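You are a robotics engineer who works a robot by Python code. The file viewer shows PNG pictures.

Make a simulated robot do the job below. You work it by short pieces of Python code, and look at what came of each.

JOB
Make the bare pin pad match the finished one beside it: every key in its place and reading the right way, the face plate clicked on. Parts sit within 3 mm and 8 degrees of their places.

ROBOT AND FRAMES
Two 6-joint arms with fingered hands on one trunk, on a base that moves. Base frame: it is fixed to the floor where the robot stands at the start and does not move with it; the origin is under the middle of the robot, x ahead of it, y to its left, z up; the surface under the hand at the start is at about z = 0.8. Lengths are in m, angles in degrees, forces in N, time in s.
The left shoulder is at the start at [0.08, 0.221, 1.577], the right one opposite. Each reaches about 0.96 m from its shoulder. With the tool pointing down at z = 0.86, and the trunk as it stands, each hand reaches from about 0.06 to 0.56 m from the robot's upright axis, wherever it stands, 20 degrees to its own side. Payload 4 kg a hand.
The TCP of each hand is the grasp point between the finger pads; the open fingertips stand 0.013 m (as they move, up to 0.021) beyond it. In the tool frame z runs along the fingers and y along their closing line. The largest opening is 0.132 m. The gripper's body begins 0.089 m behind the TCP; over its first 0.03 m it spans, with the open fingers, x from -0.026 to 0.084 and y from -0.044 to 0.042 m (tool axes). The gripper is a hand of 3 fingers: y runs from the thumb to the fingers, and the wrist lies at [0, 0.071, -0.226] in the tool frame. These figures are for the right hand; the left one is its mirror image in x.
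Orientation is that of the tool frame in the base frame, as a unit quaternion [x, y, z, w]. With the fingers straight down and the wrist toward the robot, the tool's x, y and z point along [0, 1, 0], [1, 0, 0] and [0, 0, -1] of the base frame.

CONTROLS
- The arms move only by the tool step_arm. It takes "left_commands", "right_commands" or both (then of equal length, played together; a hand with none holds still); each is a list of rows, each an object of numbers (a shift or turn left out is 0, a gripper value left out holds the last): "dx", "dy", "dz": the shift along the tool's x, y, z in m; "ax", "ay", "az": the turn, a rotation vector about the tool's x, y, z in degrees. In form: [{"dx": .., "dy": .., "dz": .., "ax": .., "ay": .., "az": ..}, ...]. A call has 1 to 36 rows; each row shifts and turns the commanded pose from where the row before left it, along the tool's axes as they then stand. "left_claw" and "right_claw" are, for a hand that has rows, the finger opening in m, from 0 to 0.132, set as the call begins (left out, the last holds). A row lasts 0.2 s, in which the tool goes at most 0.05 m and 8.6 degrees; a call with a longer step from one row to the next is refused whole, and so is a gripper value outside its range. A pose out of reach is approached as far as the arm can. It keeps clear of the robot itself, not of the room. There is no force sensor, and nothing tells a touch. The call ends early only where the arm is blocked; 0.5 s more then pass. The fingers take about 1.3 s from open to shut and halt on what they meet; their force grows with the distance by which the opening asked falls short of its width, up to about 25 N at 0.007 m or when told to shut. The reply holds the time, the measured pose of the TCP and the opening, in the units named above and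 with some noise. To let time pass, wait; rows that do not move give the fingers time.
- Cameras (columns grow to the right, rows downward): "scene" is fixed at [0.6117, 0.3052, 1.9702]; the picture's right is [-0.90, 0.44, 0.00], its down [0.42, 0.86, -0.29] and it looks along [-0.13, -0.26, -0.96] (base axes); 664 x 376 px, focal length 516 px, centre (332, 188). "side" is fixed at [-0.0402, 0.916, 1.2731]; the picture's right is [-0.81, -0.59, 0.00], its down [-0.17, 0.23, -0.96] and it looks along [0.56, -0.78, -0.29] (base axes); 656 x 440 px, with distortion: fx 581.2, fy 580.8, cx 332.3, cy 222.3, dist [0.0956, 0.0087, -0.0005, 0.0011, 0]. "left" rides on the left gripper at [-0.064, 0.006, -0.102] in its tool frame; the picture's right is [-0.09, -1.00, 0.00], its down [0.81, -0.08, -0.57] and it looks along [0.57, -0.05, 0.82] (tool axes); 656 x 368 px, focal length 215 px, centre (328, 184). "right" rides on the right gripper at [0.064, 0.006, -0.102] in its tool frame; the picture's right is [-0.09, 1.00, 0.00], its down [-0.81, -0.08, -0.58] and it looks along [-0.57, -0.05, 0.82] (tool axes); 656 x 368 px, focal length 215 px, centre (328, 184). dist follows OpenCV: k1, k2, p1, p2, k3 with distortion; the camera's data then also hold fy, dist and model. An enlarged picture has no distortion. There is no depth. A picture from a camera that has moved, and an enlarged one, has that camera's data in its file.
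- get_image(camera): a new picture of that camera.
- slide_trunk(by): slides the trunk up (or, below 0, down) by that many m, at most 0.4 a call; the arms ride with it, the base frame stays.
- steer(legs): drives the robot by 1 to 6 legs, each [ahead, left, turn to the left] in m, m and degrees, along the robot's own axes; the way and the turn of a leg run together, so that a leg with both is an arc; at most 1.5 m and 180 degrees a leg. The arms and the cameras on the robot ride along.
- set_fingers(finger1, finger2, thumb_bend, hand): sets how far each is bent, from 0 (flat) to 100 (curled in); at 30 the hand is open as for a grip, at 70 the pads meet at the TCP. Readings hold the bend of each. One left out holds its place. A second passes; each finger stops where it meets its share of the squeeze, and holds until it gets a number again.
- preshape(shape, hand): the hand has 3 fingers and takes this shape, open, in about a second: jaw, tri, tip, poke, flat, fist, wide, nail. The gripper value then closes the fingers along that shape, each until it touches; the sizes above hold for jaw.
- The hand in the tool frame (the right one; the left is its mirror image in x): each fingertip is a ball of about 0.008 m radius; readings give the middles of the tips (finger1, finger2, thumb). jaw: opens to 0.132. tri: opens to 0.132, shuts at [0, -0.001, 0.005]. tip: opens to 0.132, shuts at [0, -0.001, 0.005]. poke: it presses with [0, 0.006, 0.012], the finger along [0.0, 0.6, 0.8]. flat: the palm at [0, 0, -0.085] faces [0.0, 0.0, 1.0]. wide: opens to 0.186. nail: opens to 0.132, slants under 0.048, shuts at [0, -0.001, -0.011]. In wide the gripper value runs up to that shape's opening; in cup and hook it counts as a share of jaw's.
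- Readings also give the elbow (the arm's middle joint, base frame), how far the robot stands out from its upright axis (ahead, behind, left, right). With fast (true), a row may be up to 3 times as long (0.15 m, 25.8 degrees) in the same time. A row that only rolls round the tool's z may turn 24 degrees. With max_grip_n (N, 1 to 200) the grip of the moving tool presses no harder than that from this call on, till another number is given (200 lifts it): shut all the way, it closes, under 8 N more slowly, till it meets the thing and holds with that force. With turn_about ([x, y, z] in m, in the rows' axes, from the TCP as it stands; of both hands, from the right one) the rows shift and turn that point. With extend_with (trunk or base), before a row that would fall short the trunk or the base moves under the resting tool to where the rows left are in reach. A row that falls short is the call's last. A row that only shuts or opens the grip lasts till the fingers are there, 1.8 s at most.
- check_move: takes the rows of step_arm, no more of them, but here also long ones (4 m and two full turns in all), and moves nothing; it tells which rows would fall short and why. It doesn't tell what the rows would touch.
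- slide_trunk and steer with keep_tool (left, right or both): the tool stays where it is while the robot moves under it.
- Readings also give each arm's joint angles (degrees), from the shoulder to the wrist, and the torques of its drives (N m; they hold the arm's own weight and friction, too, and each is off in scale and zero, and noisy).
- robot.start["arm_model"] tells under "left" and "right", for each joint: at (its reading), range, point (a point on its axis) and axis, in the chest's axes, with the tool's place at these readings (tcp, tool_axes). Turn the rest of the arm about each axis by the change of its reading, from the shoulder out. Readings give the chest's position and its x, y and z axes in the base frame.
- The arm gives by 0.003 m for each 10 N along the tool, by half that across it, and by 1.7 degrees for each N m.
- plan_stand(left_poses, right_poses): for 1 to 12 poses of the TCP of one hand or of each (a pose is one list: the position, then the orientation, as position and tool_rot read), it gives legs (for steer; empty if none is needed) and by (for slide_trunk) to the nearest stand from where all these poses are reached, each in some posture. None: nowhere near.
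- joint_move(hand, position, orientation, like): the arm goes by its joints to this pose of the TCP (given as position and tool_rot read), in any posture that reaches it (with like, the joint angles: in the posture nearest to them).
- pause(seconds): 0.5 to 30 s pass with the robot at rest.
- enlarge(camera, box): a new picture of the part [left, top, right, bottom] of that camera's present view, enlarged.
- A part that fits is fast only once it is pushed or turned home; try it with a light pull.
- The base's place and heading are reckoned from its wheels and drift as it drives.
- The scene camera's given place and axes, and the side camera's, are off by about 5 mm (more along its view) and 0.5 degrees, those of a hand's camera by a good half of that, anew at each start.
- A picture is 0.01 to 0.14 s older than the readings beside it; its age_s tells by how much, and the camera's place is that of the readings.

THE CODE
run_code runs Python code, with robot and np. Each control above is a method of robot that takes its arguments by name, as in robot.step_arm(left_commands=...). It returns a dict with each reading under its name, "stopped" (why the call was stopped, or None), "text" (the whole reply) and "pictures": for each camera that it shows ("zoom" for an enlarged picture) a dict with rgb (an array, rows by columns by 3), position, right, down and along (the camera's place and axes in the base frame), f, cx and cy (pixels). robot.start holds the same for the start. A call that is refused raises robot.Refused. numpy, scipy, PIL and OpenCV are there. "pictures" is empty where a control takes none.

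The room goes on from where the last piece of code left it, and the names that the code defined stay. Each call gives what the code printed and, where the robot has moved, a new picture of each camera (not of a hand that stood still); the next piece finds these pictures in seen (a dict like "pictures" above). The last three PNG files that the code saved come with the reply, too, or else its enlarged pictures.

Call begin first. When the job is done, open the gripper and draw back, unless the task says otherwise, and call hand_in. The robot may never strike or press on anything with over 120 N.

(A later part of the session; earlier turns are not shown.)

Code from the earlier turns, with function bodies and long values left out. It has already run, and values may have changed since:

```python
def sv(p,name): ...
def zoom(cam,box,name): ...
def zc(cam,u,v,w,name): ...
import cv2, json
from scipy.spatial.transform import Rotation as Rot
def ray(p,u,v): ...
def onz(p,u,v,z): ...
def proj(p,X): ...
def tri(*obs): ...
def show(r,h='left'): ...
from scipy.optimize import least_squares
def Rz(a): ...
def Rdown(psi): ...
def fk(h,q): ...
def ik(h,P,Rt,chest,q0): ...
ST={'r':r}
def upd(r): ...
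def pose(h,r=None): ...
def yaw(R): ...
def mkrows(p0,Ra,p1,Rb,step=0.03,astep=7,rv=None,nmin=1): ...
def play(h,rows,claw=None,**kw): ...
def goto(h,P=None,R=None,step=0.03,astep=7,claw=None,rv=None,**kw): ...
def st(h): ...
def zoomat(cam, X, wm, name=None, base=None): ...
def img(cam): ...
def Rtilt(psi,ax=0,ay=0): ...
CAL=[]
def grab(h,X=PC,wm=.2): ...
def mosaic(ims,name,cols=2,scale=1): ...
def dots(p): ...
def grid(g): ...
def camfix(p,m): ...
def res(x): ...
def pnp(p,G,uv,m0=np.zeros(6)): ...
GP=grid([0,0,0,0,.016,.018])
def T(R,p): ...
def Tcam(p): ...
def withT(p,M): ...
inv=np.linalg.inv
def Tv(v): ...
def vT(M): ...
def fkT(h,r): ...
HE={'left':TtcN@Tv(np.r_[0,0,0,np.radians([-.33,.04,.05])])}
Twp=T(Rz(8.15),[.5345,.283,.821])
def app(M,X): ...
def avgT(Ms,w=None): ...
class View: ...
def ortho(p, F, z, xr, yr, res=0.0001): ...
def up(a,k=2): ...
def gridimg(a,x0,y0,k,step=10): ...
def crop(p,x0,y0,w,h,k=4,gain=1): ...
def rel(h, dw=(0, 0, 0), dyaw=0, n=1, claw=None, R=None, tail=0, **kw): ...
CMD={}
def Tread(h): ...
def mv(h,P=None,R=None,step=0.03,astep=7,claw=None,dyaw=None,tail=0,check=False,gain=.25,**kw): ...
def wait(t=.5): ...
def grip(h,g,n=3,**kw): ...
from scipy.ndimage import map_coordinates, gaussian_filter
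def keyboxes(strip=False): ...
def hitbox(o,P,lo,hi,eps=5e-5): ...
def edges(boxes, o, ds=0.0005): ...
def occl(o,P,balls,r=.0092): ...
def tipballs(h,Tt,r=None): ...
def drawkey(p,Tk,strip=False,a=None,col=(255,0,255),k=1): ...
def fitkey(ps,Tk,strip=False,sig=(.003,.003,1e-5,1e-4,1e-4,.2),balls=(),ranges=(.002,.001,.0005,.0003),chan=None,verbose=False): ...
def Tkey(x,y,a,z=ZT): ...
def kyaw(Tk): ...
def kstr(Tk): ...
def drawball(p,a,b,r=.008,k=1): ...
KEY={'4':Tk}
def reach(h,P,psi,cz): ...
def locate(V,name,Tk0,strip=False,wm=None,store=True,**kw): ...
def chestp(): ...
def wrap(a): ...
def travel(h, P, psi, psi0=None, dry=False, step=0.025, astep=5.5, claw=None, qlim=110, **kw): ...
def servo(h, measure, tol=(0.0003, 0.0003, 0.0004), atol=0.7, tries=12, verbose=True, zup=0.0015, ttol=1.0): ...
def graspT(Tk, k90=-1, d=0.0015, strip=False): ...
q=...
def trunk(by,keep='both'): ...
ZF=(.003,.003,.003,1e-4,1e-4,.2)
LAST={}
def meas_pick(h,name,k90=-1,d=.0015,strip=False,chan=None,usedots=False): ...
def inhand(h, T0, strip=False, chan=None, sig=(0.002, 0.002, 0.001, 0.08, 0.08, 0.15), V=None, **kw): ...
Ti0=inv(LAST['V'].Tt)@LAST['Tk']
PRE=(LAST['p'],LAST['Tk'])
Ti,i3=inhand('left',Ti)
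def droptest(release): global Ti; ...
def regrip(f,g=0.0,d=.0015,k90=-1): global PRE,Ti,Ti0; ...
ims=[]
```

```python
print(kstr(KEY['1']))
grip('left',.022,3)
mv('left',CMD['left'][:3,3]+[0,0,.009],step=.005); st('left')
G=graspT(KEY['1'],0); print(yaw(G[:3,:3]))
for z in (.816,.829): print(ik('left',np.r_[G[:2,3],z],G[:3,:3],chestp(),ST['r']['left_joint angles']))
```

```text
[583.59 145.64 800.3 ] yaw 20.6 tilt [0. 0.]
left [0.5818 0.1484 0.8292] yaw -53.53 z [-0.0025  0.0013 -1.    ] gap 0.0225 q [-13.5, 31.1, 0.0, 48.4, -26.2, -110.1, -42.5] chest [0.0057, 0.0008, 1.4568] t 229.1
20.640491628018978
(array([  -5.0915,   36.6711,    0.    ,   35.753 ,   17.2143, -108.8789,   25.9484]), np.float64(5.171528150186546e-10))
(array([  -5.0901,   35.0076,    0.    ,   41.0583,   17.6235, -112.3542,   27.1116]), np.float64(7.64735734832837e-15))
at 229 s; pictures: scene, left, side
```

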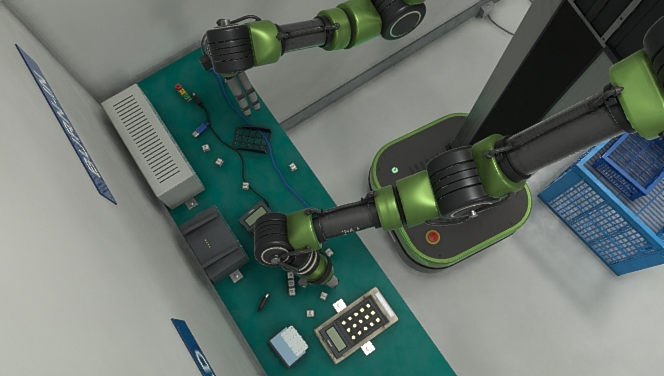

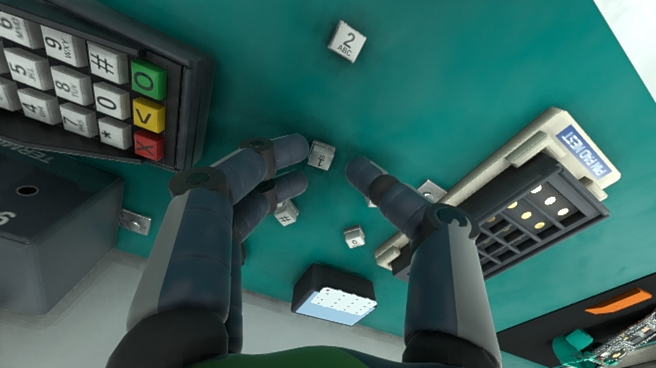

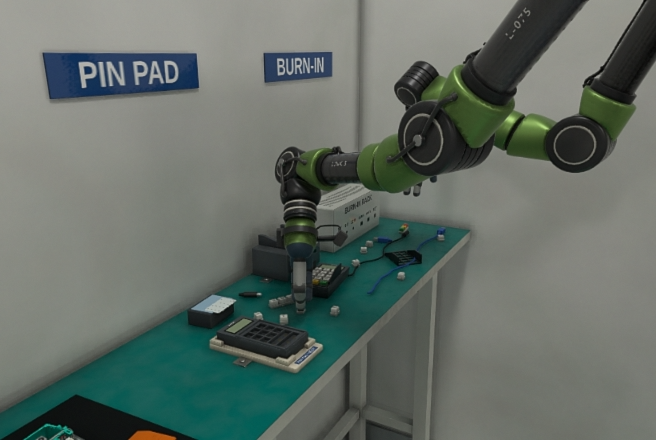

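```python
trunk(.013)
mv('left',np.r_[G[:2,3],.829],G[:3,:3],check=True); wait(); st('left')
def descend(h,m,gain=0):
    Ta,Tg=m(); e=Tg[:3,3]-Ta[:3,3]; dR=Tg[:3,:3]@Ta[:3,:3].T
    if np.linalg.norm(e[:2])>.0008 or np.linalg.norm(Rot.from_matrix(dR).as_rotvec())>.02: mv(h,CMD[h][:3,3]+[e[0],e[1],0],dR@CMD[h][:3,:3],gain=0); e[:2]=0
    mv(h,CMD[h][:3,3]+e,step=.005,gain=0); wait()
descend('left',meas_pick('left','1',k90=0))
ims=[]
for f,g in [(1.5,0),(1.5,0),(3,.007),(3,.007)]:
    print('--',f,g); ims.append(regrip(f,g,k90=0)); ims.append(droptest(lambda:grip('left',0.016,3)))
mosaic(ims,'m.png',2,.7)
```

```text
left [0.582  0.1448 0.8291] yaw 20.62 z [ 0.0016 -0.0011 -1.    ] gap 0.0225 q [-5.1, 35.2, 0.0, 39.3, 17.6, -110.4, 26.5] chest [0.0046, -0.0011, 1.4692] t 233.3
-- 1.5 0
True
in hand: top [-0.13  0.95  2.89] yaw -0.5 tilt(tool x,y) [-0.7 -0.6] (0.035, 146, 147) gap 0.0214
in hand: top [-0.42  0.31  2.92] yaw 4.5 tilt(tool x,y) [-1.   4.7] (0.024, 42, 48) gap 0.0068
 before: bottom [-0.2117 -0.7038 15.1781] centre [-0.314  -0.21    9.1993] [[-0.0123, 0.0095, 0.0052], [0.0122, 0.0109, 0.0053], [-0.0006, -0.013, 0.0042]] [68.0, 68.0, 67.0]
in hand: top [-0.15 -0.34  7.43] yaw 3.6 tilt(tool x,y) [-0.1 -2.6] (0.048, 112, 131) gap 0.0151
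 after: bottom [-0.1366  0.2179 19.7171] [[-0.0126, 0.0146, 0.0061], [0.0113, 0.0163, 0.0049], [0.0004, -0.0169, 0.0031]]
-- 1.5 0
True
in hand: top [-0.44  1.34  3.11] yaw -0.2 tilt(tool x,y) [-0.7 -0.7] (0.019, 141, 142) gap 0.0193
in hand: top [0.42 0.56 3.09] yaw -1.6 tilt(tool x,y) [1.6 1.8] (0.013, 49, 51) gap 0.0064
 before: bottom [ 0.0715  0.1739 15.3833] centre [0.2394 0.3624 9.3887] [[-0.012, 0.0107, 0.0048], [0.0113, 0.011, 0.0053], [-0.0004, -0.0127, 0.004]] [68.0, 68.0, 68.0]
in hand: top [-0.2   0.17  6.82] yaw -0.5 tilt(tool x,y) [ 0.  -0.4] (0.022, 146, 147) gap 0.0143
 after: bottom [-0.198   0.2535 19.1169] [[-0.0121, 0.0164, 0.0063], [0.0123, 0.0156, 0.0056], [-0.0005, -0.0177, 0.0046]]
-- 3 0.007
True
in hand: top [0.2  1.57 3.37] yaw -0.3 tilt(tool x,y) [-1.  -0.9] (0.033, 140, 142) gap 0.0181
in hand: top [-0.15  0.78  3.42] yaw 2.2 tilt(tool x,y) [-1.6  0.4] (0.016, 59, 64) gap 0.0063
 before: bottom [ 0.1992  0.6937 15.7175] centre [0.0276 0.7374 9.7201] [[-0.0113, 0.0122, 0.0061], [0.0124, 0.012, 0.0052], [0.0001, -0.013, 0.0041]] [68.0, 68.0, 68.0]
in hand: top [-0.44 -0.12  7.11] yaw 2.5 tilt(tool x,y) [-0.8 -2.1] (0.045, 119, 137) gap 0.0173
 after: bottom [-0.272   0.3238 19.3974] [[-0.0125, 0.0156, 0.0045], [0.0125, 0.0163, 0.0047], [0.0, -0.0172, 0.004]]
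-- 3 0.007
True
in hand: top [0.22 0.44 2.75] yaw -0.3 tilt(tool x,y) [-0.8 -0.5] (0.015, 145, 147) gap 0.0211
in hand: top [0.48 0.28 2.72] yaw 4.7 tilt(tool x,y) [ 1.7 -1. ] (0.018, 50, 50) gap 0.0093
 before: bottom [ 0.1062  0.4915 15.0094] centre [0.2892 0.3865 9.0131] [[-0.0121, 0.0108, 0.0047], [0.0123, 0.0113, 0.0053], [-0.0002, -0.0121, 0.0032]] [68.0, 68.0, 67.0]
in hand: top [ 0.55 -0.27  7.19] yaw 3.4 tilt(tool x,y) [-0.5 -0.4] (0.028, 109, 125) gap 0.0157
 after: bottom [ 0.6558 -0.1792 19.49  ] [[-0.0115, 0.0146, 0.0046], [0.0132, 0.0162, 0.0048], [-0.0003, -0.017, 0.0046]]
at 280 s; pictures: scene, left, side, m.png
```

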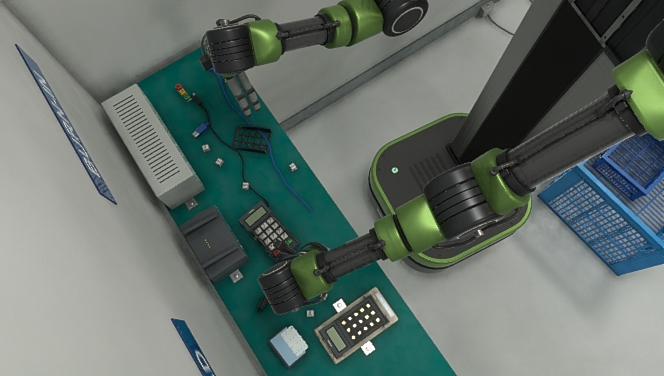

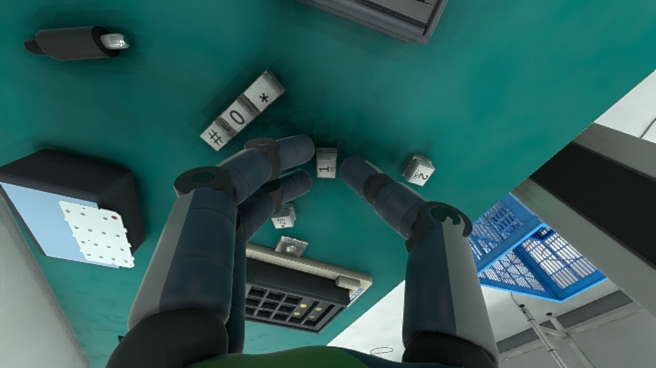

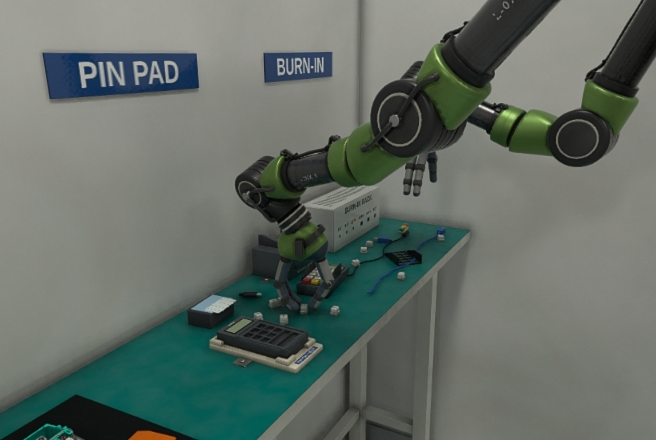

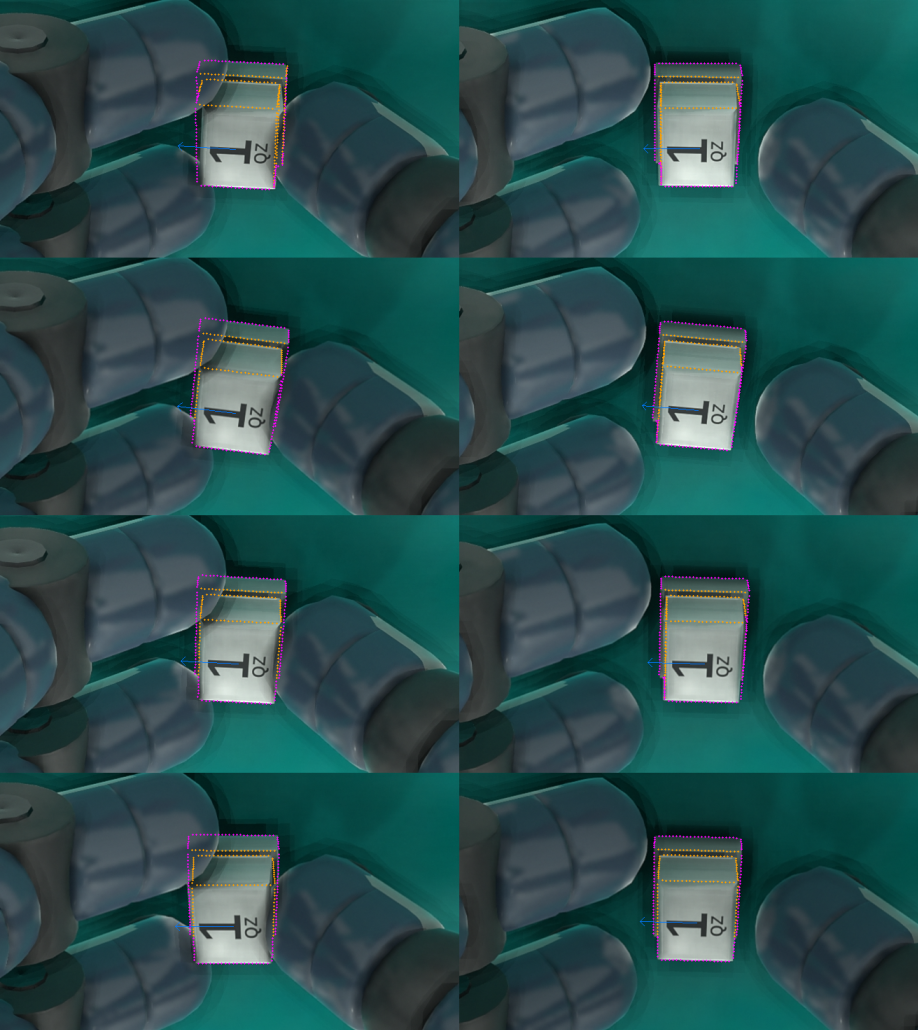

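```python
def travel(h,P,psi,psi0=None,dry=False,step=.025,astep=5.5,claw=None,qlim=113,**kw):
    C=CMD[h]; p0=C[:3,3]; P=np.array(P,float); psi0=yaw(C[:3,:3]) if psi0 is None else psi0
    n=int(max(1,np.ceil(np.linalg.norm(P-p0)/step),np.ceil(abs(psi-psi0)/astep)))
    q=ST['r'][h+'_joint angles']; sh=chestp()+[.075,.22 if h=='left' else -.22,0]
    def Rof(p,ps,t):
        d=p-sh; d[2]=0; d/=np.linalg.norm(d); return Rot.from_rotvec(np.radians(t)*np.cross(d,[0,0,1])).as_matrix()@Rdown(ps)
    pts=[(p0+(P-p0)*i/n,psi0+(psi-psi0)*i/n) for i in range(n+1)]; tl=[0]
    for i,(p,ps) in list(enumerate(pts))[1:]:
        for t in range(0,61,3):
            q2,e=ik(h,p,Rof(p,ps,t),chestp(),q)
            if e<.002 and abs(q2[5])<(qlim if i<n else 114.5) and q2[3]>18: break
        else: raise Exception('no way at %s %s'%(p,ps))
        q=q2; tl.append(t)
    tl=np.array(tl,float)
    tl=np.array([max(tl-4*np.abs(np.arange(n+1)-i)) for i in range(n+1)])
    if dry: return tl,np.round(q)
    if tl[-1]>2.5 or tl[0]>2.5: raise Exception('ends need lean %s'%tl)
    tl[-1]=0
    rows=[];pp,RR=p0,C[:3,:3]
    for (p,ps),t in list(zip(pts,tl))[1:]:
        R=Rof(p,ps,t); rows+=mkrows(pp,RR,p,R,.04,8); pp,RR=p,R
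    t=robot.check_move(**{h+'_commands':rows[:36]})['text']
    if 'every row is in reach' not in t: raise Exception(t)
    r=play(h,rows,claw,**kw); CMD[h]=T(RR,pp); M=Tread(h); e=M[:3,3]-pp; ea=np.degrees(np.linalg.norm(vT(inv(CMD[h])@M)[3:]))
    if r['stopped'] or np.linalg.norm(e)>.006 or ea>2:
        CMD[h]=M; raise Exception('travel off %s %s '%(e,ea)+r['text'])
    CMD[h]=avgT([CMD[h],M],[.6,.4]); return r
def window(h,xy,psi):
    # range of (chest z - tool z) in which the pose is well reached
    ok=[];q=ST['r'][h+'_joint angles']; s=1 if h=='left' else -1
    q=[0,30,0,50,40*np.sin(np.radians(psi)),-100,psi*.9] if h=='left' else [0,30,0,50,-40*np.sin(np.radians(psi)),-100,-psi*.9]
    for dz in np.arange(.45,.82,.01):
        q2,e=ik(h,np.r_[xy,0],Rdown(psi),np.r_[chestp()[:2],dz],q)
        if e<.002 and abs(q2[5])<113.5 and q2[3]>22 and abs(q2[6])<169: ok.append(round(dz,2))
    return (min(ok),max(ok)) if ok else None
for n,i in [('1',0),('3',2),('4',3),('7',6),('9',8),('0',10),('<',13)]:
    print(n,app(Twp,GP[i]),window('left',app(Twp,GP[i])[:2],8.15))
for n in '1246s':
    print(n,kstr(KEY[n]),window('left',KEY[n][:2,3],kyaw(KEY[n])))
```

```text
1 [0.5636 0.3054 0.821 ] (np.float64(0.65), np.float64(0.67))
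3 [0.5687 0.2697 0.821 ] (np.float64(0.65), np.float64(0.67))
4 [0.5478 0.3031 0.821 ] (np.float64(0.66), np.float64(0.69))
7 [0.5319 0.3008 0.821 ] (np.float64(0.67), np.float64(0.7))
9 [0.5371 0.2652 0.821 ] (np.float64(0.67), np.float64(0.7))
0 [0.5187 0.2807 0.821 ] (np.float64(0.68), np.float64(0.72))
< [0.5028 0.2785 0.821 ] (np.float64(0.69), np.float64(0.74))
1 [578.99 141.94 800.3 ] yaw 31.1 tilt [0. 0.] (np.float64(0.62), np.float64(0.67))
2 [529.6 115.6 800.3] yaw -166.3 tilt [0. 0.] (np.float64(0.45), np.float64(0.81))
4 [582.95 197.85 800.3 ] yaw 131.7 tilt [-0. -0.] (np.float64(0.45), np.float64(0.77))
6 [625.26 218.81 800.3 ] yaw -114.0 tilt [ 0. -0.] (np.float64(0.45), np.float64(0.71))
s [635.69 141.89 800.3 ] yaw 160.4 tilt [ 0. -0.] (np.float64(0.45), np.float64(0.74))
at 280 s; pictures: none, as the robot has not moved
```

```python
def ride(to):
    by=to-chestp()[2]
    if abs(by)<.003: return
    c0=chestp(); r=upd(robot.slide_trunk(by=float(by))); d=chestp()-c0
    for h in('left','right'):
        CMD[h][2,3]+=d[2]; M=Tread(h)
        CMD[h]=M if np.linalg.norm(M[:3,3]-CMD[h][:3,3])>.004 else avgT([CMD[h],M],[.6,.4])
grip('left',.022,3)
mv('left',CMD['left'][:3,3]+[0,0,.009],step=.005)
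ride(1.507); st('left')
travel('left',[.555,.19,.875],85,claw=.11); wait()
V=View('left'); print(V.n,V.err,V.Tt[:3,3]-V.Ttool_read[:3,3])
ims=[locate(V,n,Tkey(*KEY[n][:2,3],kyaw(KEY[n])))[1] for n in '124']
mosaic(ims+[V.zd['rgb']],'m.png')
```

```text
left [0.5795 0.142  0.8659] yaw 27.74 z [-0.0045  0.0004 -1.    ] gap 0.0208 q [-4.8, 33.8, 0.0, 41.6, 21.4, -109.5, 33.5] chest [0.0049, 0.0003, 1.5064] t 283.4
9 1.5304789054540642 [ 0.0006 -0.0002 -0.    ]
1 [580.59 143.04 800.3 ] yaw 31.0 tilt [ 0. -0.] (0.016, 126, 127)
2 [529.48 115.94 800.3 ] yaw -166.6 tilt [0. 0.] (0.012, 132, 132)
4 [582.79 197.83 800.3 ] yaw 131.5 tilt [-0.  0.] (0.023, 123, 124)
at 287 s; pictures: scene, right, left, side, m.png
```

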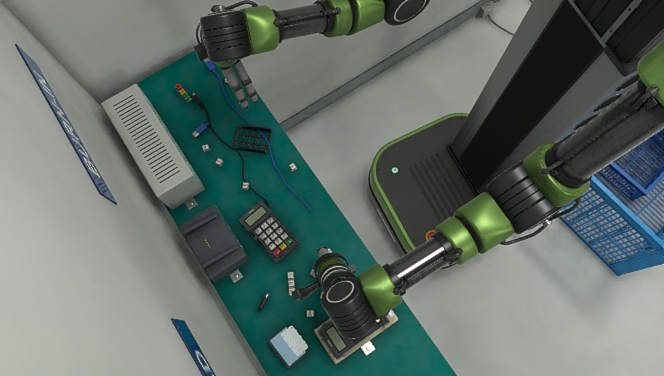

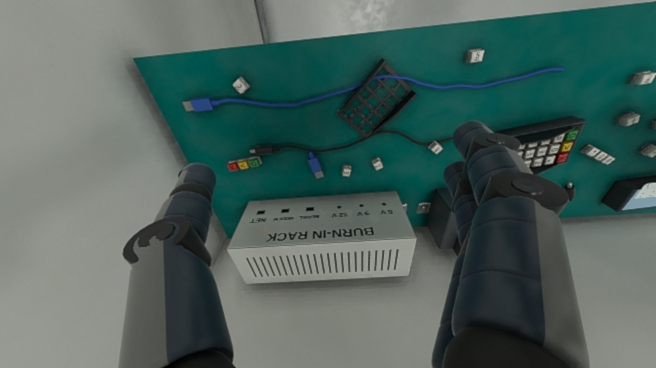

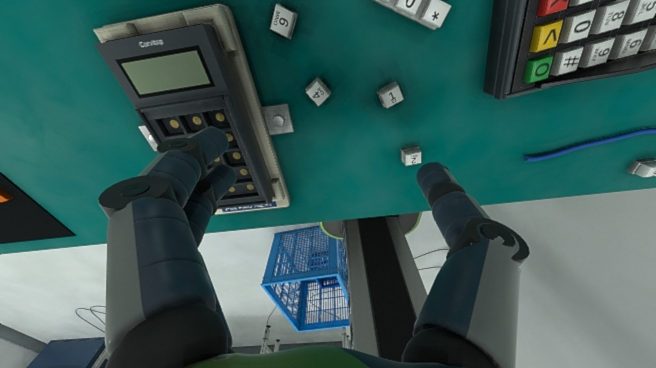

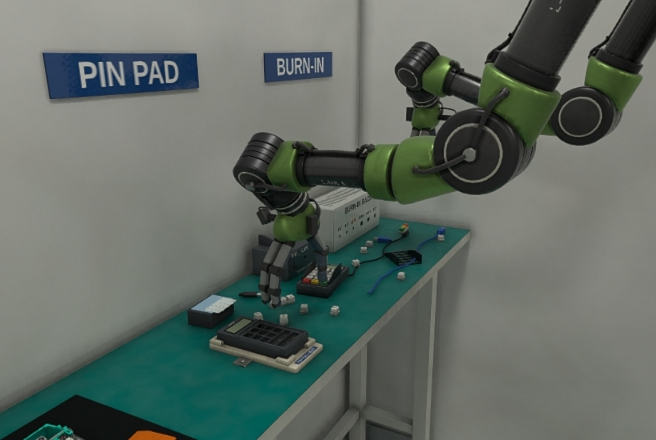

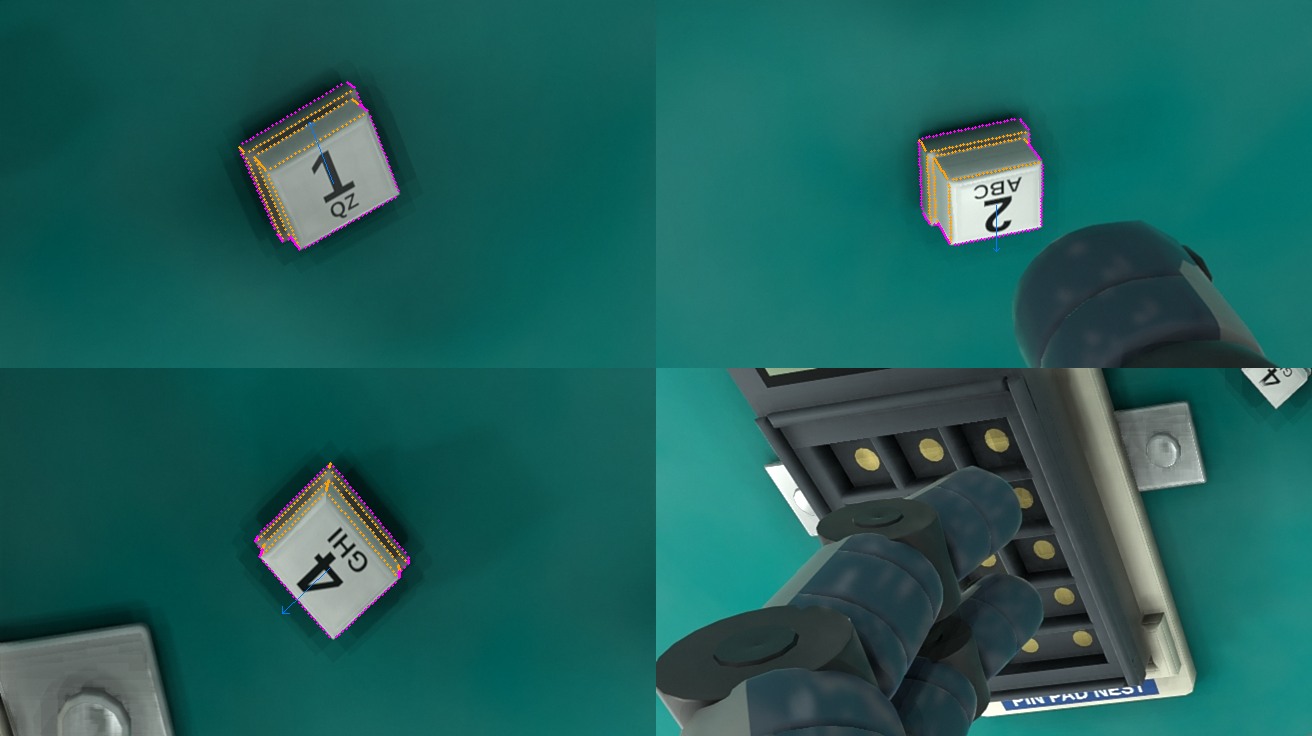

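```python
def fitdots(s,idxs):
    z=s.z(Twp[:3,3],.19); G=app(Twp,GP); d=dots(z); s.zd=z; s.n=0; s.err=9
    if len(d)<3: return
    pr=proj(z,G); D=np.linalg.norm(pr[:,None]-d[None,:,:2],axis=2); j=D.argmin(1); ok=D.min(1)<14
    th=np.linspace(0,2*np.pi,24,endpoint=False); ring=np.stack([np.cos(th),np.sin(th),0*th],1)*.003
    A=np.array([cv2.contourArea(proj(z,g+ring).astype(np.float32)) for g in G]); ok&=(d[j,2]/A>.93)&(d[j,2]/A<1.35)
    s.ar=(d[j,2]/A)[D.min(1)<14]
    if idxs is not None: ok&=np.isin(np.arange(15),idxs)
    if ok.sum()<3: return
    def f(m): return np.r_[(proj(camfix(z,m),G[ok])-d[j[ok],:2]).ravel()/.1,m[:3]/.001,m[3:]/.003]
    q=least_squares(f,np.zeros(6),x_scale=1e-3,loss='cauchy',f_scale=20)
    q=least_squares(f,q.x,x_scale=1e-3,loss='cauchy',f_scale=2)
    s.Tc=Tcam(camfix(z,q.x)); s.n=int(ok.sum()); s.err=np.std(q.fun[:-6])*.1; s.zd=withT(z,s.Tc)
View.fit=fitdots
REF=[]
def refview():
    wait(); V=View('left'); print(V.n,round(V.err,3),np.round((V.Ttool_read[:3,3]-V.Tt[:3,3])*1000,2),np.round(V.ar,2)); V.wide=V.z(Twp[:3,3],.22); REF.append(V); return V
travel('left',[.553,.285,.865],50,claw=.008)
travel('left',[.56,.286,.852],8.15); V=refview()
mv('left',[.562,.305,.852],check=True); V=refview()
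mv('left',[.566,.268,.852],check=True); V=refview()
mosaic([v.wide['rgb'] for v in REF],'m.png')
```

```text
11 0.041 [-0.1  -1.34 -0.4 ] [1.16 1.16 1.   1.23 1.09 1.25 1.2  1.24 1.23 1.21 1.22]
13 0.111 [-0.51 -0.66 -0.11] [0.9  1.18 1.27 1.26 1.27 1.07 1.26 1.28 1.2  1.25 1.27 1.21 1.21 1.23]
8 0.13 [ 0.07 -0.61  0.52] [1.19 1.19 0.69 1.29 0.96 1.13 0.49 1.2  1.23 1.2 ]
at 294 s; pictures: scene, left, side, m.png
```

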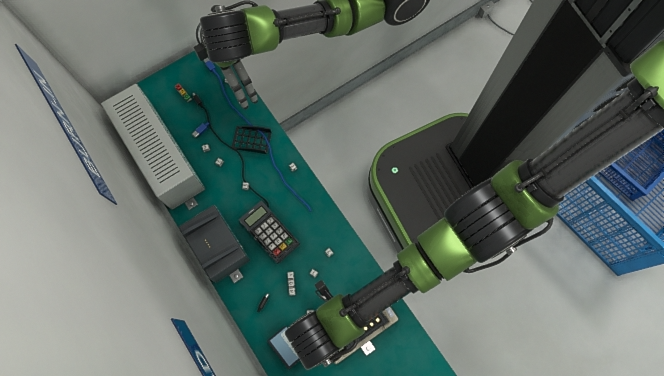

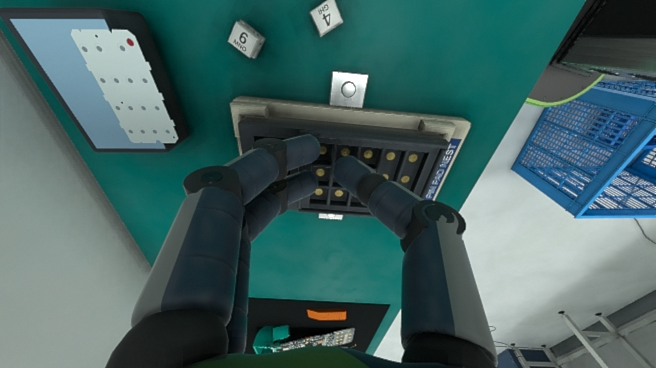

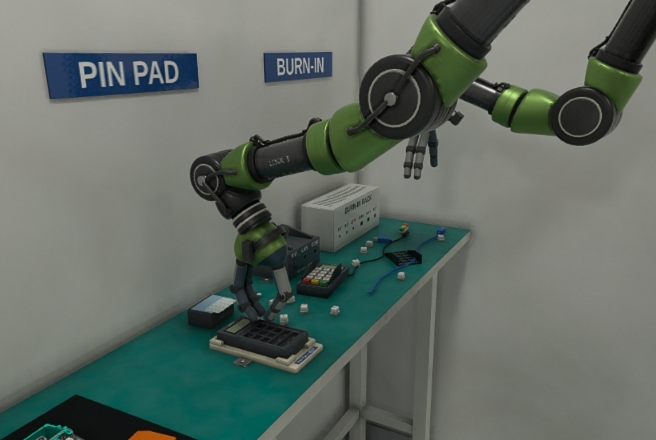

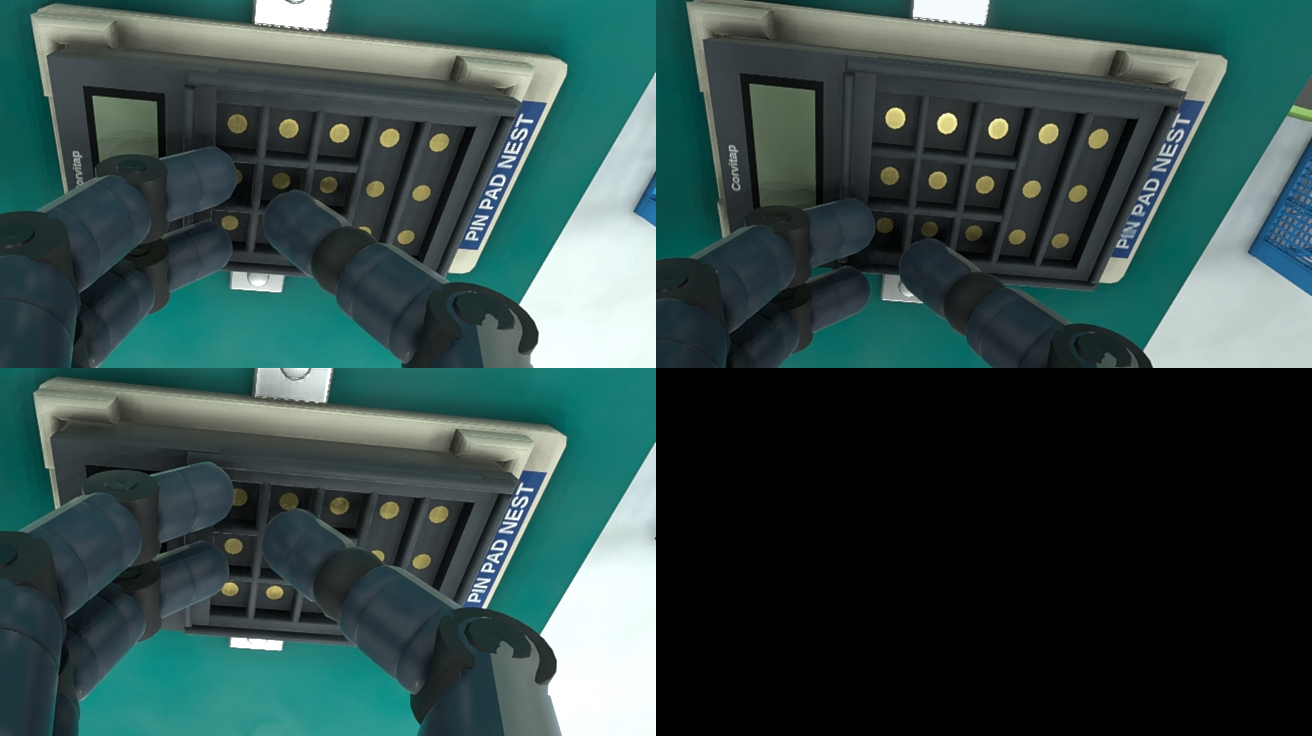

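```python
CV=[withT(g['z'],Twp@g['Tpc']) for g in CAL]+[v.wide for v in REF]
def gray(a): return a.astype(np.float32).mean(2)
def marks(o,xr,yr,res):
    o=o.copy()
    for x in np.arange(np.ceil(xr[0]*100),xr[1]*100): cv2.putText(o,'%d'%(x*10),(0,int((xr[1]-x/100)/res)+4),0,.35,(255,255,0),1); cv2.line(o,(24,int((xr[1]-x/100)/res)),(32,int((xr[1]-x/100)/res)),(255,255,0))
    for y in np.arange(np.ceil(yr[0]*100),yr[1]*100): cv2.putText(o,'%d'%(y*10),(int((yr[1]-y/100)/res)-8,10),0,.35,(255,255,0),1); cv2.line(o,(int((yr[1]-y/100)/res),12),(int((yr[1]-y/100)/res),20),(255,255,0))
    return o
xr,yr=(-.085,.095),(-.07,.07)
mosaic([marks(ortho(CV[5],Twp,.008,xr,yr,2e-4),xr,yr,2e-4),marks(ortho(CV[13],Twp,-.012,xr,yr,2e-4),xr,yr,2e-4)],'m.png')
```

```text
at 294 s; pictures: m.png
```

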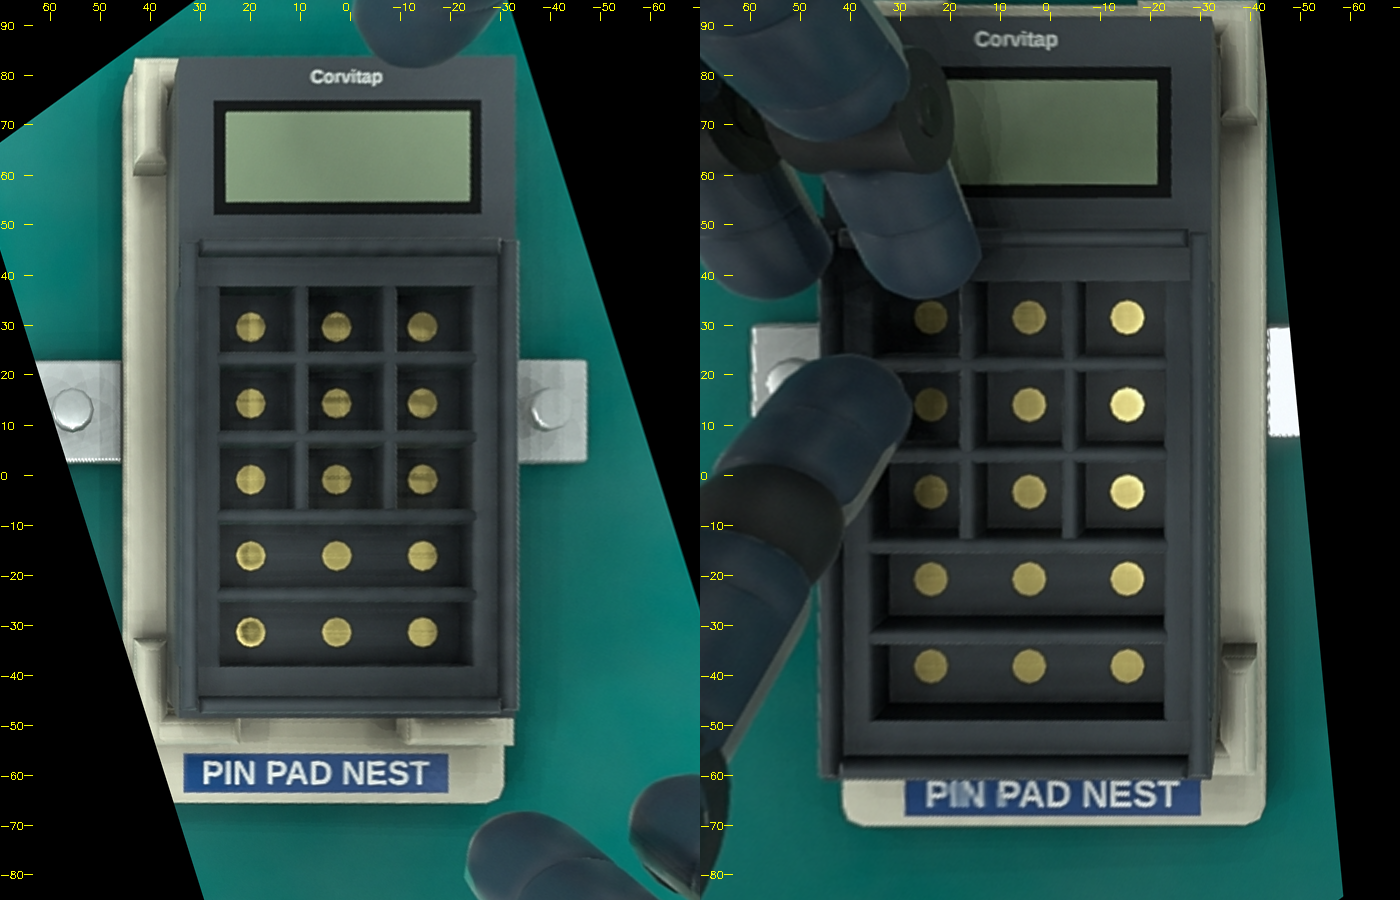

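```python
def patch(p,c,hx,hy,res=1.5e-4):
    o=ortho(p,Twp,c[2],(c[0]-hx-res/4,c[0]+hx),(c[1]-hy-res/4,c[1]+hy),res).astype(np.float32)
    return o
def feat(o): return np.sqrt(o[...,0]+5)
def ncc(a,b): a=a-a.mean();b=b-b.mean(); return float((a*b).sum()/np.sqrt((a*a).sum()*(b*b).sum()+1e-9))
def inview(p,c,hx,hy):
    uv=proj(p,app(Twp,[[c[0]+a*hx,c[1]+b*hy,c[2]] for a in(-1,1) for b in(-1,1)])); H,W=p['rgb'].shape[:2]
    return np.all(uv>1) and np.all(uv<[W-1,H-1])
LM=[]
cands=[(.073,.0245,.008,.0035,.0035),(.073,-.0245,.008,.0035,.0035),(.0547,.0245,.008,.0035,.0035),(.0547,-.0245,.008,.0035,.0035),(.080,0,.008,.0025,.008),
 (-.0645,-.023,-.0135,.003,.007),(-.0645,-.008,-.0135,.003,.007),(-.0645,.008,-.0135,.003,.007),(-.0645,.022,-.0135,.003,.007),
 (.030,-.063,-.018,.003,.003),(.008,-.063,-.018,.003,.003),(.030,.063,-.018,.003,.003),(.008,.063,-.018,.003,.003)]
ims=[]
for x,y,z0,hx,hy in cands:
    best=None
    for z in np.arange(z0-.003,z0+.003,.0002):
        c=(x,y,z); Ps=[feat(patch(p,c,hx,hy)) for p in CV if inview(p,(x,y,z0),hx+.002,hy+.002)]
        Ps=[(a-a.mean())/(a.std()+1e-6) for a in Ps]; med=np.median(Ps,0); sc=np.sort([ncc(a,med) for a in Ps])[::-1]; s_=sc[:max(3,int(len(sc)*.7))].mean()
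        if best is None or s_>best[0]: best=(s_,c,med,len(Ps))
    print(np.round(best[1],4),round(best[0],3),best[3]); LM.append(dict(c=np.array(best[1]),hx=hx,hy=hy,t=best[2].astype(np.float32)))
    ims.append(np.repeat(np.clip(best[2]*60+128,0,255)[...,None],3,2))
mosaic(ims,'m.png',7,1.5)
```

```text
[0.073  0.0245 0.0076] 0.735 6
[ 0.073  -0.0245  0.007 ] 0.991 5
[0.0547 0.0245 0.0068] 0.986 10
[ 0.0547 -0.0245  0.0066] 0.994 11
[0.08   0.     0.0062] 0.957 4
[-0.0645 -0.023  -0.0137] 0.991 5
[-0.0645 -0.008  -0.0135] 0.989 5
[-0.0645  0.008  -0.0135] 0.988 4
[-0.0645  0.022  -0.0135] 0.979 4
[ 0.03   -0.063  -0.0184] 0.998 12
[ 0.008  -0.063  -0.0186] 0.995 12
[ 0.03    0.063  -0.0188] 0.995 14
[ 0.008   0.063  -0.0192] 0.991 14
at 294 s; pictures: m.png
```

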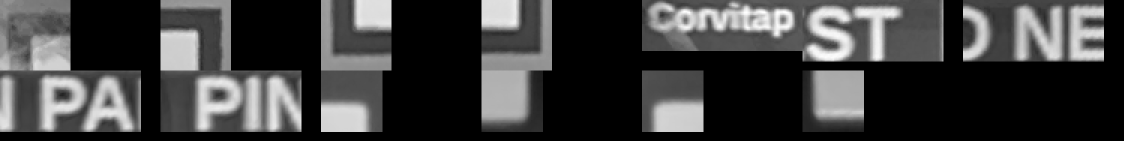

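```python
LM[0]=dict(c=LM[1]['c']*[1,-1,1],hx=LM[1]['hx'],hy=LM[1]['hy'],t=LM[1]['t'][:,::-1].copy())
def match(p,L,sr=.003,res=1.5e-4,thr=.88):
    n=int(round(sr/res)); c=L['c']
    if not inview(p,c,L['hx']+.001,L['hy']+.001): return None
    big=feat(patch(p,c,L['hx']+n*res,L['hy']+n*res,res)).astype(np.float32)
    M=cv2.matchTemplate(big,L['t'],cv2.TM_CCOEFF_NORMED); i,j=np.unravel_index(M.argmax(),M.shape)
    if M[i,j]<thr or i in(0,M.shape[0]-1) or j in(0,M.shape[1]-1): return None
    di=.5*(M[i-1,j]-M[i+1,j])/(M[i-1,j]-2*M[i,j]+M[i+1,j]); dj=.5*(M[i,j-1]-M[i,j+1])/(M[i,j-1]-2*M[i,j]+M[i,j+1])
    return proj(p,app(Twp,c+[-(i+di-n)*res,-(j+dj-n)*res,0]))[0]
DOTS=list(range(15))
def fitpad(s,idxs=None,uselm=True):
    z=s.z(app(Twp,[.005,-.014,0]),.235); G=app(Twp,GP); d=dots(z); s.zd=z; s.n=0; s.err=9; X=[];U=[];W=[]
    idxs=DOTS if idxs is None else idxs
    if len(d):
        pr=proj(z,G); D=np.linalg.norm(pr[:,None]-d[None,:,:2],axis=2); j=D.argmin(1); ok=D.min(1)<10
        th=np.linspace(0,2*np.pi,24,endpoint=False); ring=np.stack([np.cos(th),np.sin(th),0*th],1)*.003
        A=np.array([cv2.contourArea(proj(z,g+ring).astype(np.float32)) for g in G]); ok&=(d[j,2]/A>1.12)&(d[j,2]/A<1.45)&np.isin(np.arange(15),idxs)
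        X+=list(G[ok]);U+=list(d[j[ok],:2]);W+=[.12]*int(ok.sum())
    nd=len(X)
    if uselm:
        for L in LM:
            u=match(z,L)
            if u is not None: X.append(app(Twp,L['c']));U.append(u);W.append(.25)
    s.n=(nd,len(X)-nd)
    if len(X)<3: return
    X,U,W=map(np.array,(X,U,W))
    def f(m): return np.r_[((proj(camfix(z,m),X)-U)/W[:,None]).ravel(),m[:3]/.001,m[3:]/.003]
    q=least_squares(f,np.zeros(6),x_scale=1e-3,loss='cauchy',f_scale=20)
    q=least_squares(f,q.x,x_scale=1e-3,loss='cauchy',f_scale=2)
    s.Tc=Tcam(camfix(z,q.x)); s.res=proj(camfix(z,q.x),X)-U; s.err=round(float(np.median(np.abs(s.res))),3); s.zd=withT(z,s.Tc)
View.fit=fitpad
def cmp():
    Va=View('left'); Vb=View('left',idxs=[]); Vc=View('left',False); Vc.fit(None,False); Vc.Tt=Vc.Tc@inv(HE['left'])
    for v in(Va,Vb,Vc): print(v.n,v.err,np.round(v.Tt[:3,3]*1000,2),round(yaw(v.Tt[:3,:3]),2),v.Tt[:2,2])
    return Va
V=cmp(); print(np.round(V.res,2))
mv('left',[.55,.286,.848],check=True); wait(); V=cmp()
mv('left',[.548,.303,.848],check=True); wait(); V=cmp()
sv(V.zd,'z0.png')
```

```text
(5, 8) 0.072 [566.19 268.52 852.35] 8.25 [ 0.0029 -0.0014]
(0, 8) 0.089 [566.3  268.73 852.33] 8.34 [ 0.0022 -0.0029]
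(5, 0) 0.059 [566.33 268.3  852.51] 8.18 [ 0.0018 -0.0002]
[[-0.4  -0.07]
 [ 0.02  0.04]
 [-0.01 -0.06]
 [ 0.09 -0.06]
 [ 0.08  0.09]
 [-0.06 -0.06]
 [-0.    0.13]
 [-0.03  0.02]
 [-0.05 -0.11]
 [-0.93  0.22]
 [ 2.14  0.18]
 [-0.76 -0.  ]
 [ 0.27 -0.22]]
(6, 10) 0.08 [550.7  285.65 847.34] 8.24 [ 0.0047 -0.0034]
(0, 10) 0.085 [550.77 285.64 847.29] 8.26 [ 0.0034 -0.0025]
(4, 0) 0.025 [550.69 285.59 847.27] 8.28 [0.0031 0.0001]
(10, 8) 0.056 [549.51 302.65 847.24] 8.23 [ 0.0044 -0.0041]
(0, 8) 0.037 [549.64 302.61 847.14] 8.28 [ 0.0018 -0.0024]
(10, 0) 0.056 [549.5  302.59 847.32] 8.27 [ 0.0044 -0.0012]
at 297 s; pictures: scene, left, side, z0.png
```

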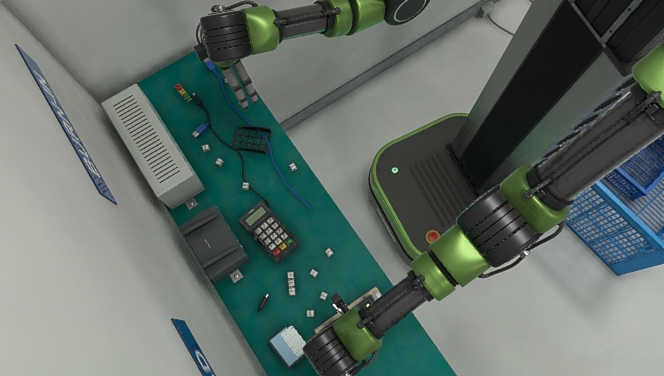

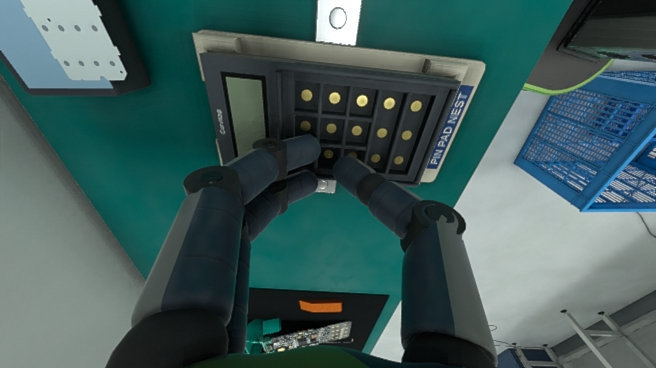

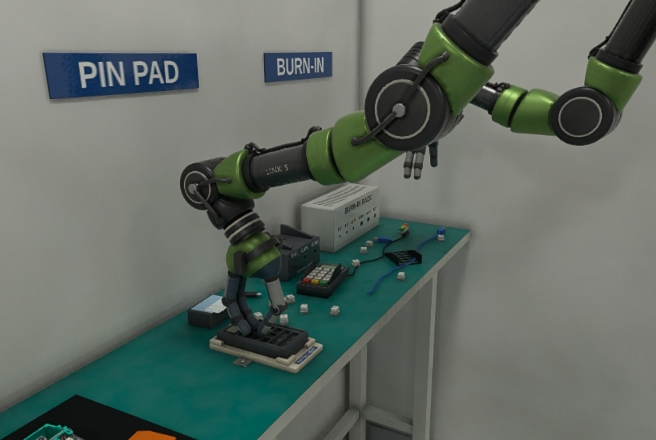

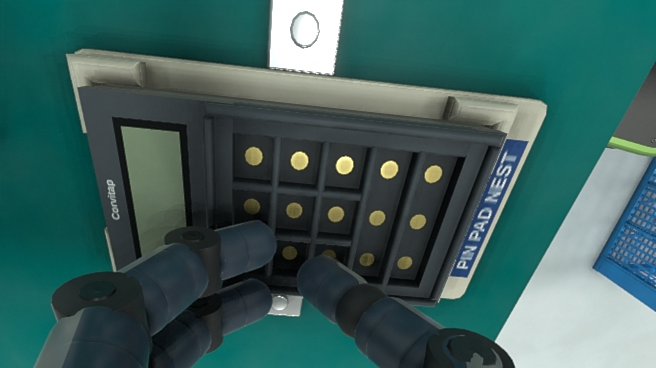

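```python
def occl(o,P,balls,r=.0092):
    m=np.zeros(len(P),bool); d=P-o; L=np.linalg.norm(d,axis=1); d=d/L[:,None]
    for b in balls:
        t=d@(b-o); h2=r*r-np.linalg.norm(o+d*t[:,None]-b,axis=1)**2; m|=(h2>0)&(t-np.sqrt(np.maximum(h2,0))<L)
    return m
def lum(p,chan=None):
    a=p['rgb'].astype(float); a=a[...,0] if chan is None else chan(a)
    return gaussian_filter(np.log(a+25),.8)
def search(A,uv,n,rg,thr=.04):
    t=np.stack([-n[:,1],n[:,0]],1); ss=np.arange(-rg-1,rg+1.01,.25); Q=uv[:,None]+n[:,None]*ss[None,:,None]
    I=sum(map_coordinates(A,[Q[...,1]+k*t[:,None,1]-.5,Q[...,0]+k*t[:,None,0]-.5],order=1,mode='nearest') for k in(-1,0,1))/3
    G=-np.gradient(I,axis=1)*4; G=gaussian_filter(G,(0,1.5)); j=G.argmax(1); ok=(G.max(1)>thr)&(j>0)&(j<len(ss)-1)
    j=np.clip(j,1,len(ss)-2); k=np.arange(len(j)); a,b,c_=G[k,j-1],G[k,j],G[k,j+1]; dd=np.clip(.5*(a-c_)/(a-2*b+c_-1e-12),-1,1)
    return uv+n*(ss[j]+.25*dd)[:,None],ok
ZTOP=.0125
def glyph(p,Tk,strip=False,chan=None,balls=()):
    A=lum(p,chan); gy,gx=np.gradient(A); P=np.array([[x,y+y0,ZTOP] for y0 in((-.018,0,.018) if strip else (0,)) for x in np.arange(-.0047,.0047,.00012) for y in np.arange(-.005,.005,.00012)])
    P=P[~occl(p['position'],app(Tk,P),balls)]
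    uv=proj(p,app(Tk,P)); g=np.stack([map_coordinates(a,[uv[:,1]-.5,uv[:,0]-.5],order=1) for a in(gx,gy)],1); mg=np.linalg.norm(g,axis=1); ok=mg>max(.08,.45*np.percentile(mg,99))
    uv,n=uv[ok],-g[ok]/mg[ok,None]; sel=np.random.RandomState(0).permutation(len(uv))[:(240 if strip else 120)]; uv,n=uv[sel],n[sel]
    q,ok=search(A,uv,n,1.5); q,n=q[ok],n[ok]; Ti=inv(Tk)
    def bp(u):
        o,d=ray(p,*u); o=app(Ti,o); d=Ti[:3,:3]@d; return o+d*(ZTOP-o[2])/d[2]
    P=np.array([bp(u) for u in q]); Tg=np.array([bp(u) for u in q+np.stack([-n[:,1],n[:,0]],1)])-P; Out=np.array([bp(u) for u in q+n])-P
    return P,Tg/np.linalg.norm(Tg,axis=1)[:,None],Out/np.linalg.norm(Out,axis=1)[:,None]
def fitkey(ps,Tk,strip=False,sig=(.003,.003,1e-5,1e-4,1e-4,.2),balls=(),ranges=(.002,.001,.0005,.0003),chan=None,gl=None,zmin=-1,prior=None):
    if isinstance(ps,dict): ps=[ps]
    Tk0=Tk.copy() if prior is None else prior.copy(); ctr=T(np.eye(3),[0,0,.011]); x=vT(inv(ctr)@inv(Tk0)@Tk@ctr)
    mk=lambda x:Tk0@ctr@Tv(x)@inv(ctr)
    As=[lum(p,chan) for p in ps]
    for rg in ranges:
        Tk=mk(x); M=[]
        for p,A in zip(ps,As):
            P,Tg,Sil,Out=edges(keyboxes(strip),app(inv(Tk),p['position'])); Sil&=P[:,2]>zmin; P,Tg,Out=P[Sil],Tg[Sil],Out[Sil]; w=np.ones(len(P))
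            if gl is not None and rg<=.0006: P,Tg,Out=[np.vstack(a) for a in zip((P,Tg,Out),gl)]; w=np.r_[w,np.full(len(gl[0]),.6)]
            W=app(Tk,P); ok=~occl(p['position'],W,balls); P,Tg,Out,W,w=P[ok],Tg[ok],Out[ok],W[ok],w[ok]
            uv=proj(p,W); t=proj(p,app(Tk,P+Tg*1e-4))-uv; t/=np.linalg.norm(t,axis=1)[:,None]+1e-12
            n=np.stack([t[:,1],-t[:,0]],1); n*=np.sign(((proj(p,app(Tk,P+Out*1e-4))-uv)*n).sum(1))[:,None]
            sc=p['f']/((Tk[:3,3]-p['position'])@p['along']); q,ok=search(A,uv,n,rg*sc)
            M.append((p,P[ok],q[ok],n[ok],sc/w[ok],len(ok)))
        def f(x):
            Tk=mk(x); return np.concatenate([((proj(p,app(Tk,P))-q)*n).sum(1)/sc/.0001 for p,P,q,n,sc,_ in M])
        fs=max(.6,rg/.0005)
        def g(x):
            r=f(x); return np.r_[np.sign(r)*fs*np.sqrt(np.log1p((r/fs)**2)) if rg<=.0011 else np.sign(r)*fs*np.sqrt(2*(np.sqrt(1+(r/fs)**2)-1)),2*x/np.array(sig)]
        x=least_squares(g,x,x_scale=[1e-3]*3+[.1]*3,max_nfev=30).x
    e=np.abs(f(x))*.1
    return mk(x),(round(float(np.median(e)),3),int((e<.2).sum()),sum(m[-1] for m in M))
travel('left',[.57,.22,.858],25,claw=.021)
G=graspT(KEY['1'],0); travel('left',np.r_[G[:2,3],.861],yaw(G[:3,:3])); ride(1.475); st('left')
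m=meas_pick('left','1',k90=0); K1=KEY['1'].copy(); descend('left',m); print(servo('left',m,tol=(.0003,.0006,.0004)))
V=LAST['V']; print(kstr(KEY['1']))
obsK={'1':KEY['1']}
for n in '24s':
    obsK[n],_=locate(V,n,KEY[n],n=='s',store=False,sig=ZF)
known={'1':K1,'2':KEY['2'],'4':KEY['4'],'s':KEY['s']}
def f(m):
    c=camfix(V.full,m); return np.r_[np.concatenate([(proj(c,app(known[n],[0,0,.007]))-proj(V.full,app(obsK[n],[0,0,.007]))).ravel() for n in known])/.15,m[3:]/.003]
q=least_squares(f,np.zeros(6),x_scale=1e-3); Tc=Tcam(camfix(V.full,q.x)); print(q.fun,(Tc@inv(HE['left']))[:3,3]-V.Tt[:3,3])
print('true in tool',app(inv(Tc@inv(HE['left']))@K1,[0,0,.0123])*1000,'fit',app(inv(V.Tt)@KEY['1'],[0,0,.0123])*1000)
```

```text
left [0.5805 0.1422 0.829 ] yaw 30.92 z [ 0.0017 -0.001  -1.    ] gap 0.0226 q [-4.3, 33.8, 0.0, 40.4, 22.8, -107.1, 35.4] chest [0.0037, -0.0004, 1.4763] t 301.1
Traceback (most recent call last):
  File "code40", line 52, in <module>
    m=meas_pick('left','1',k90=0); K1=KEY['1'].copy(); descend('left',m); print(servo('left',m,tol=(.0003,.0006,.0004)))
                                                       ~~~~~~~^^^^^^^^^^
  File "code33", line 5, in descend
    Ta,Tg=m(); e=Tg[:3,3]-Ta[:3,3]; dR=Tg[:3,:3]@Ta[:3,:3].T
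          ~^^
  File "code26", line 15, in m
    Image.fromarray(drawkey(p,Tk,strip)).save('bad.png'); raise Exception('bad fit %s'%(e,))
                                                          ^^^^^^^^^^^^^^^^^^^^^^^^^^^^^^^^^^
Exception: bad fit (0.301, 1, 140)
at 301 s; pictures: scene, right, left, side, bad.png
```

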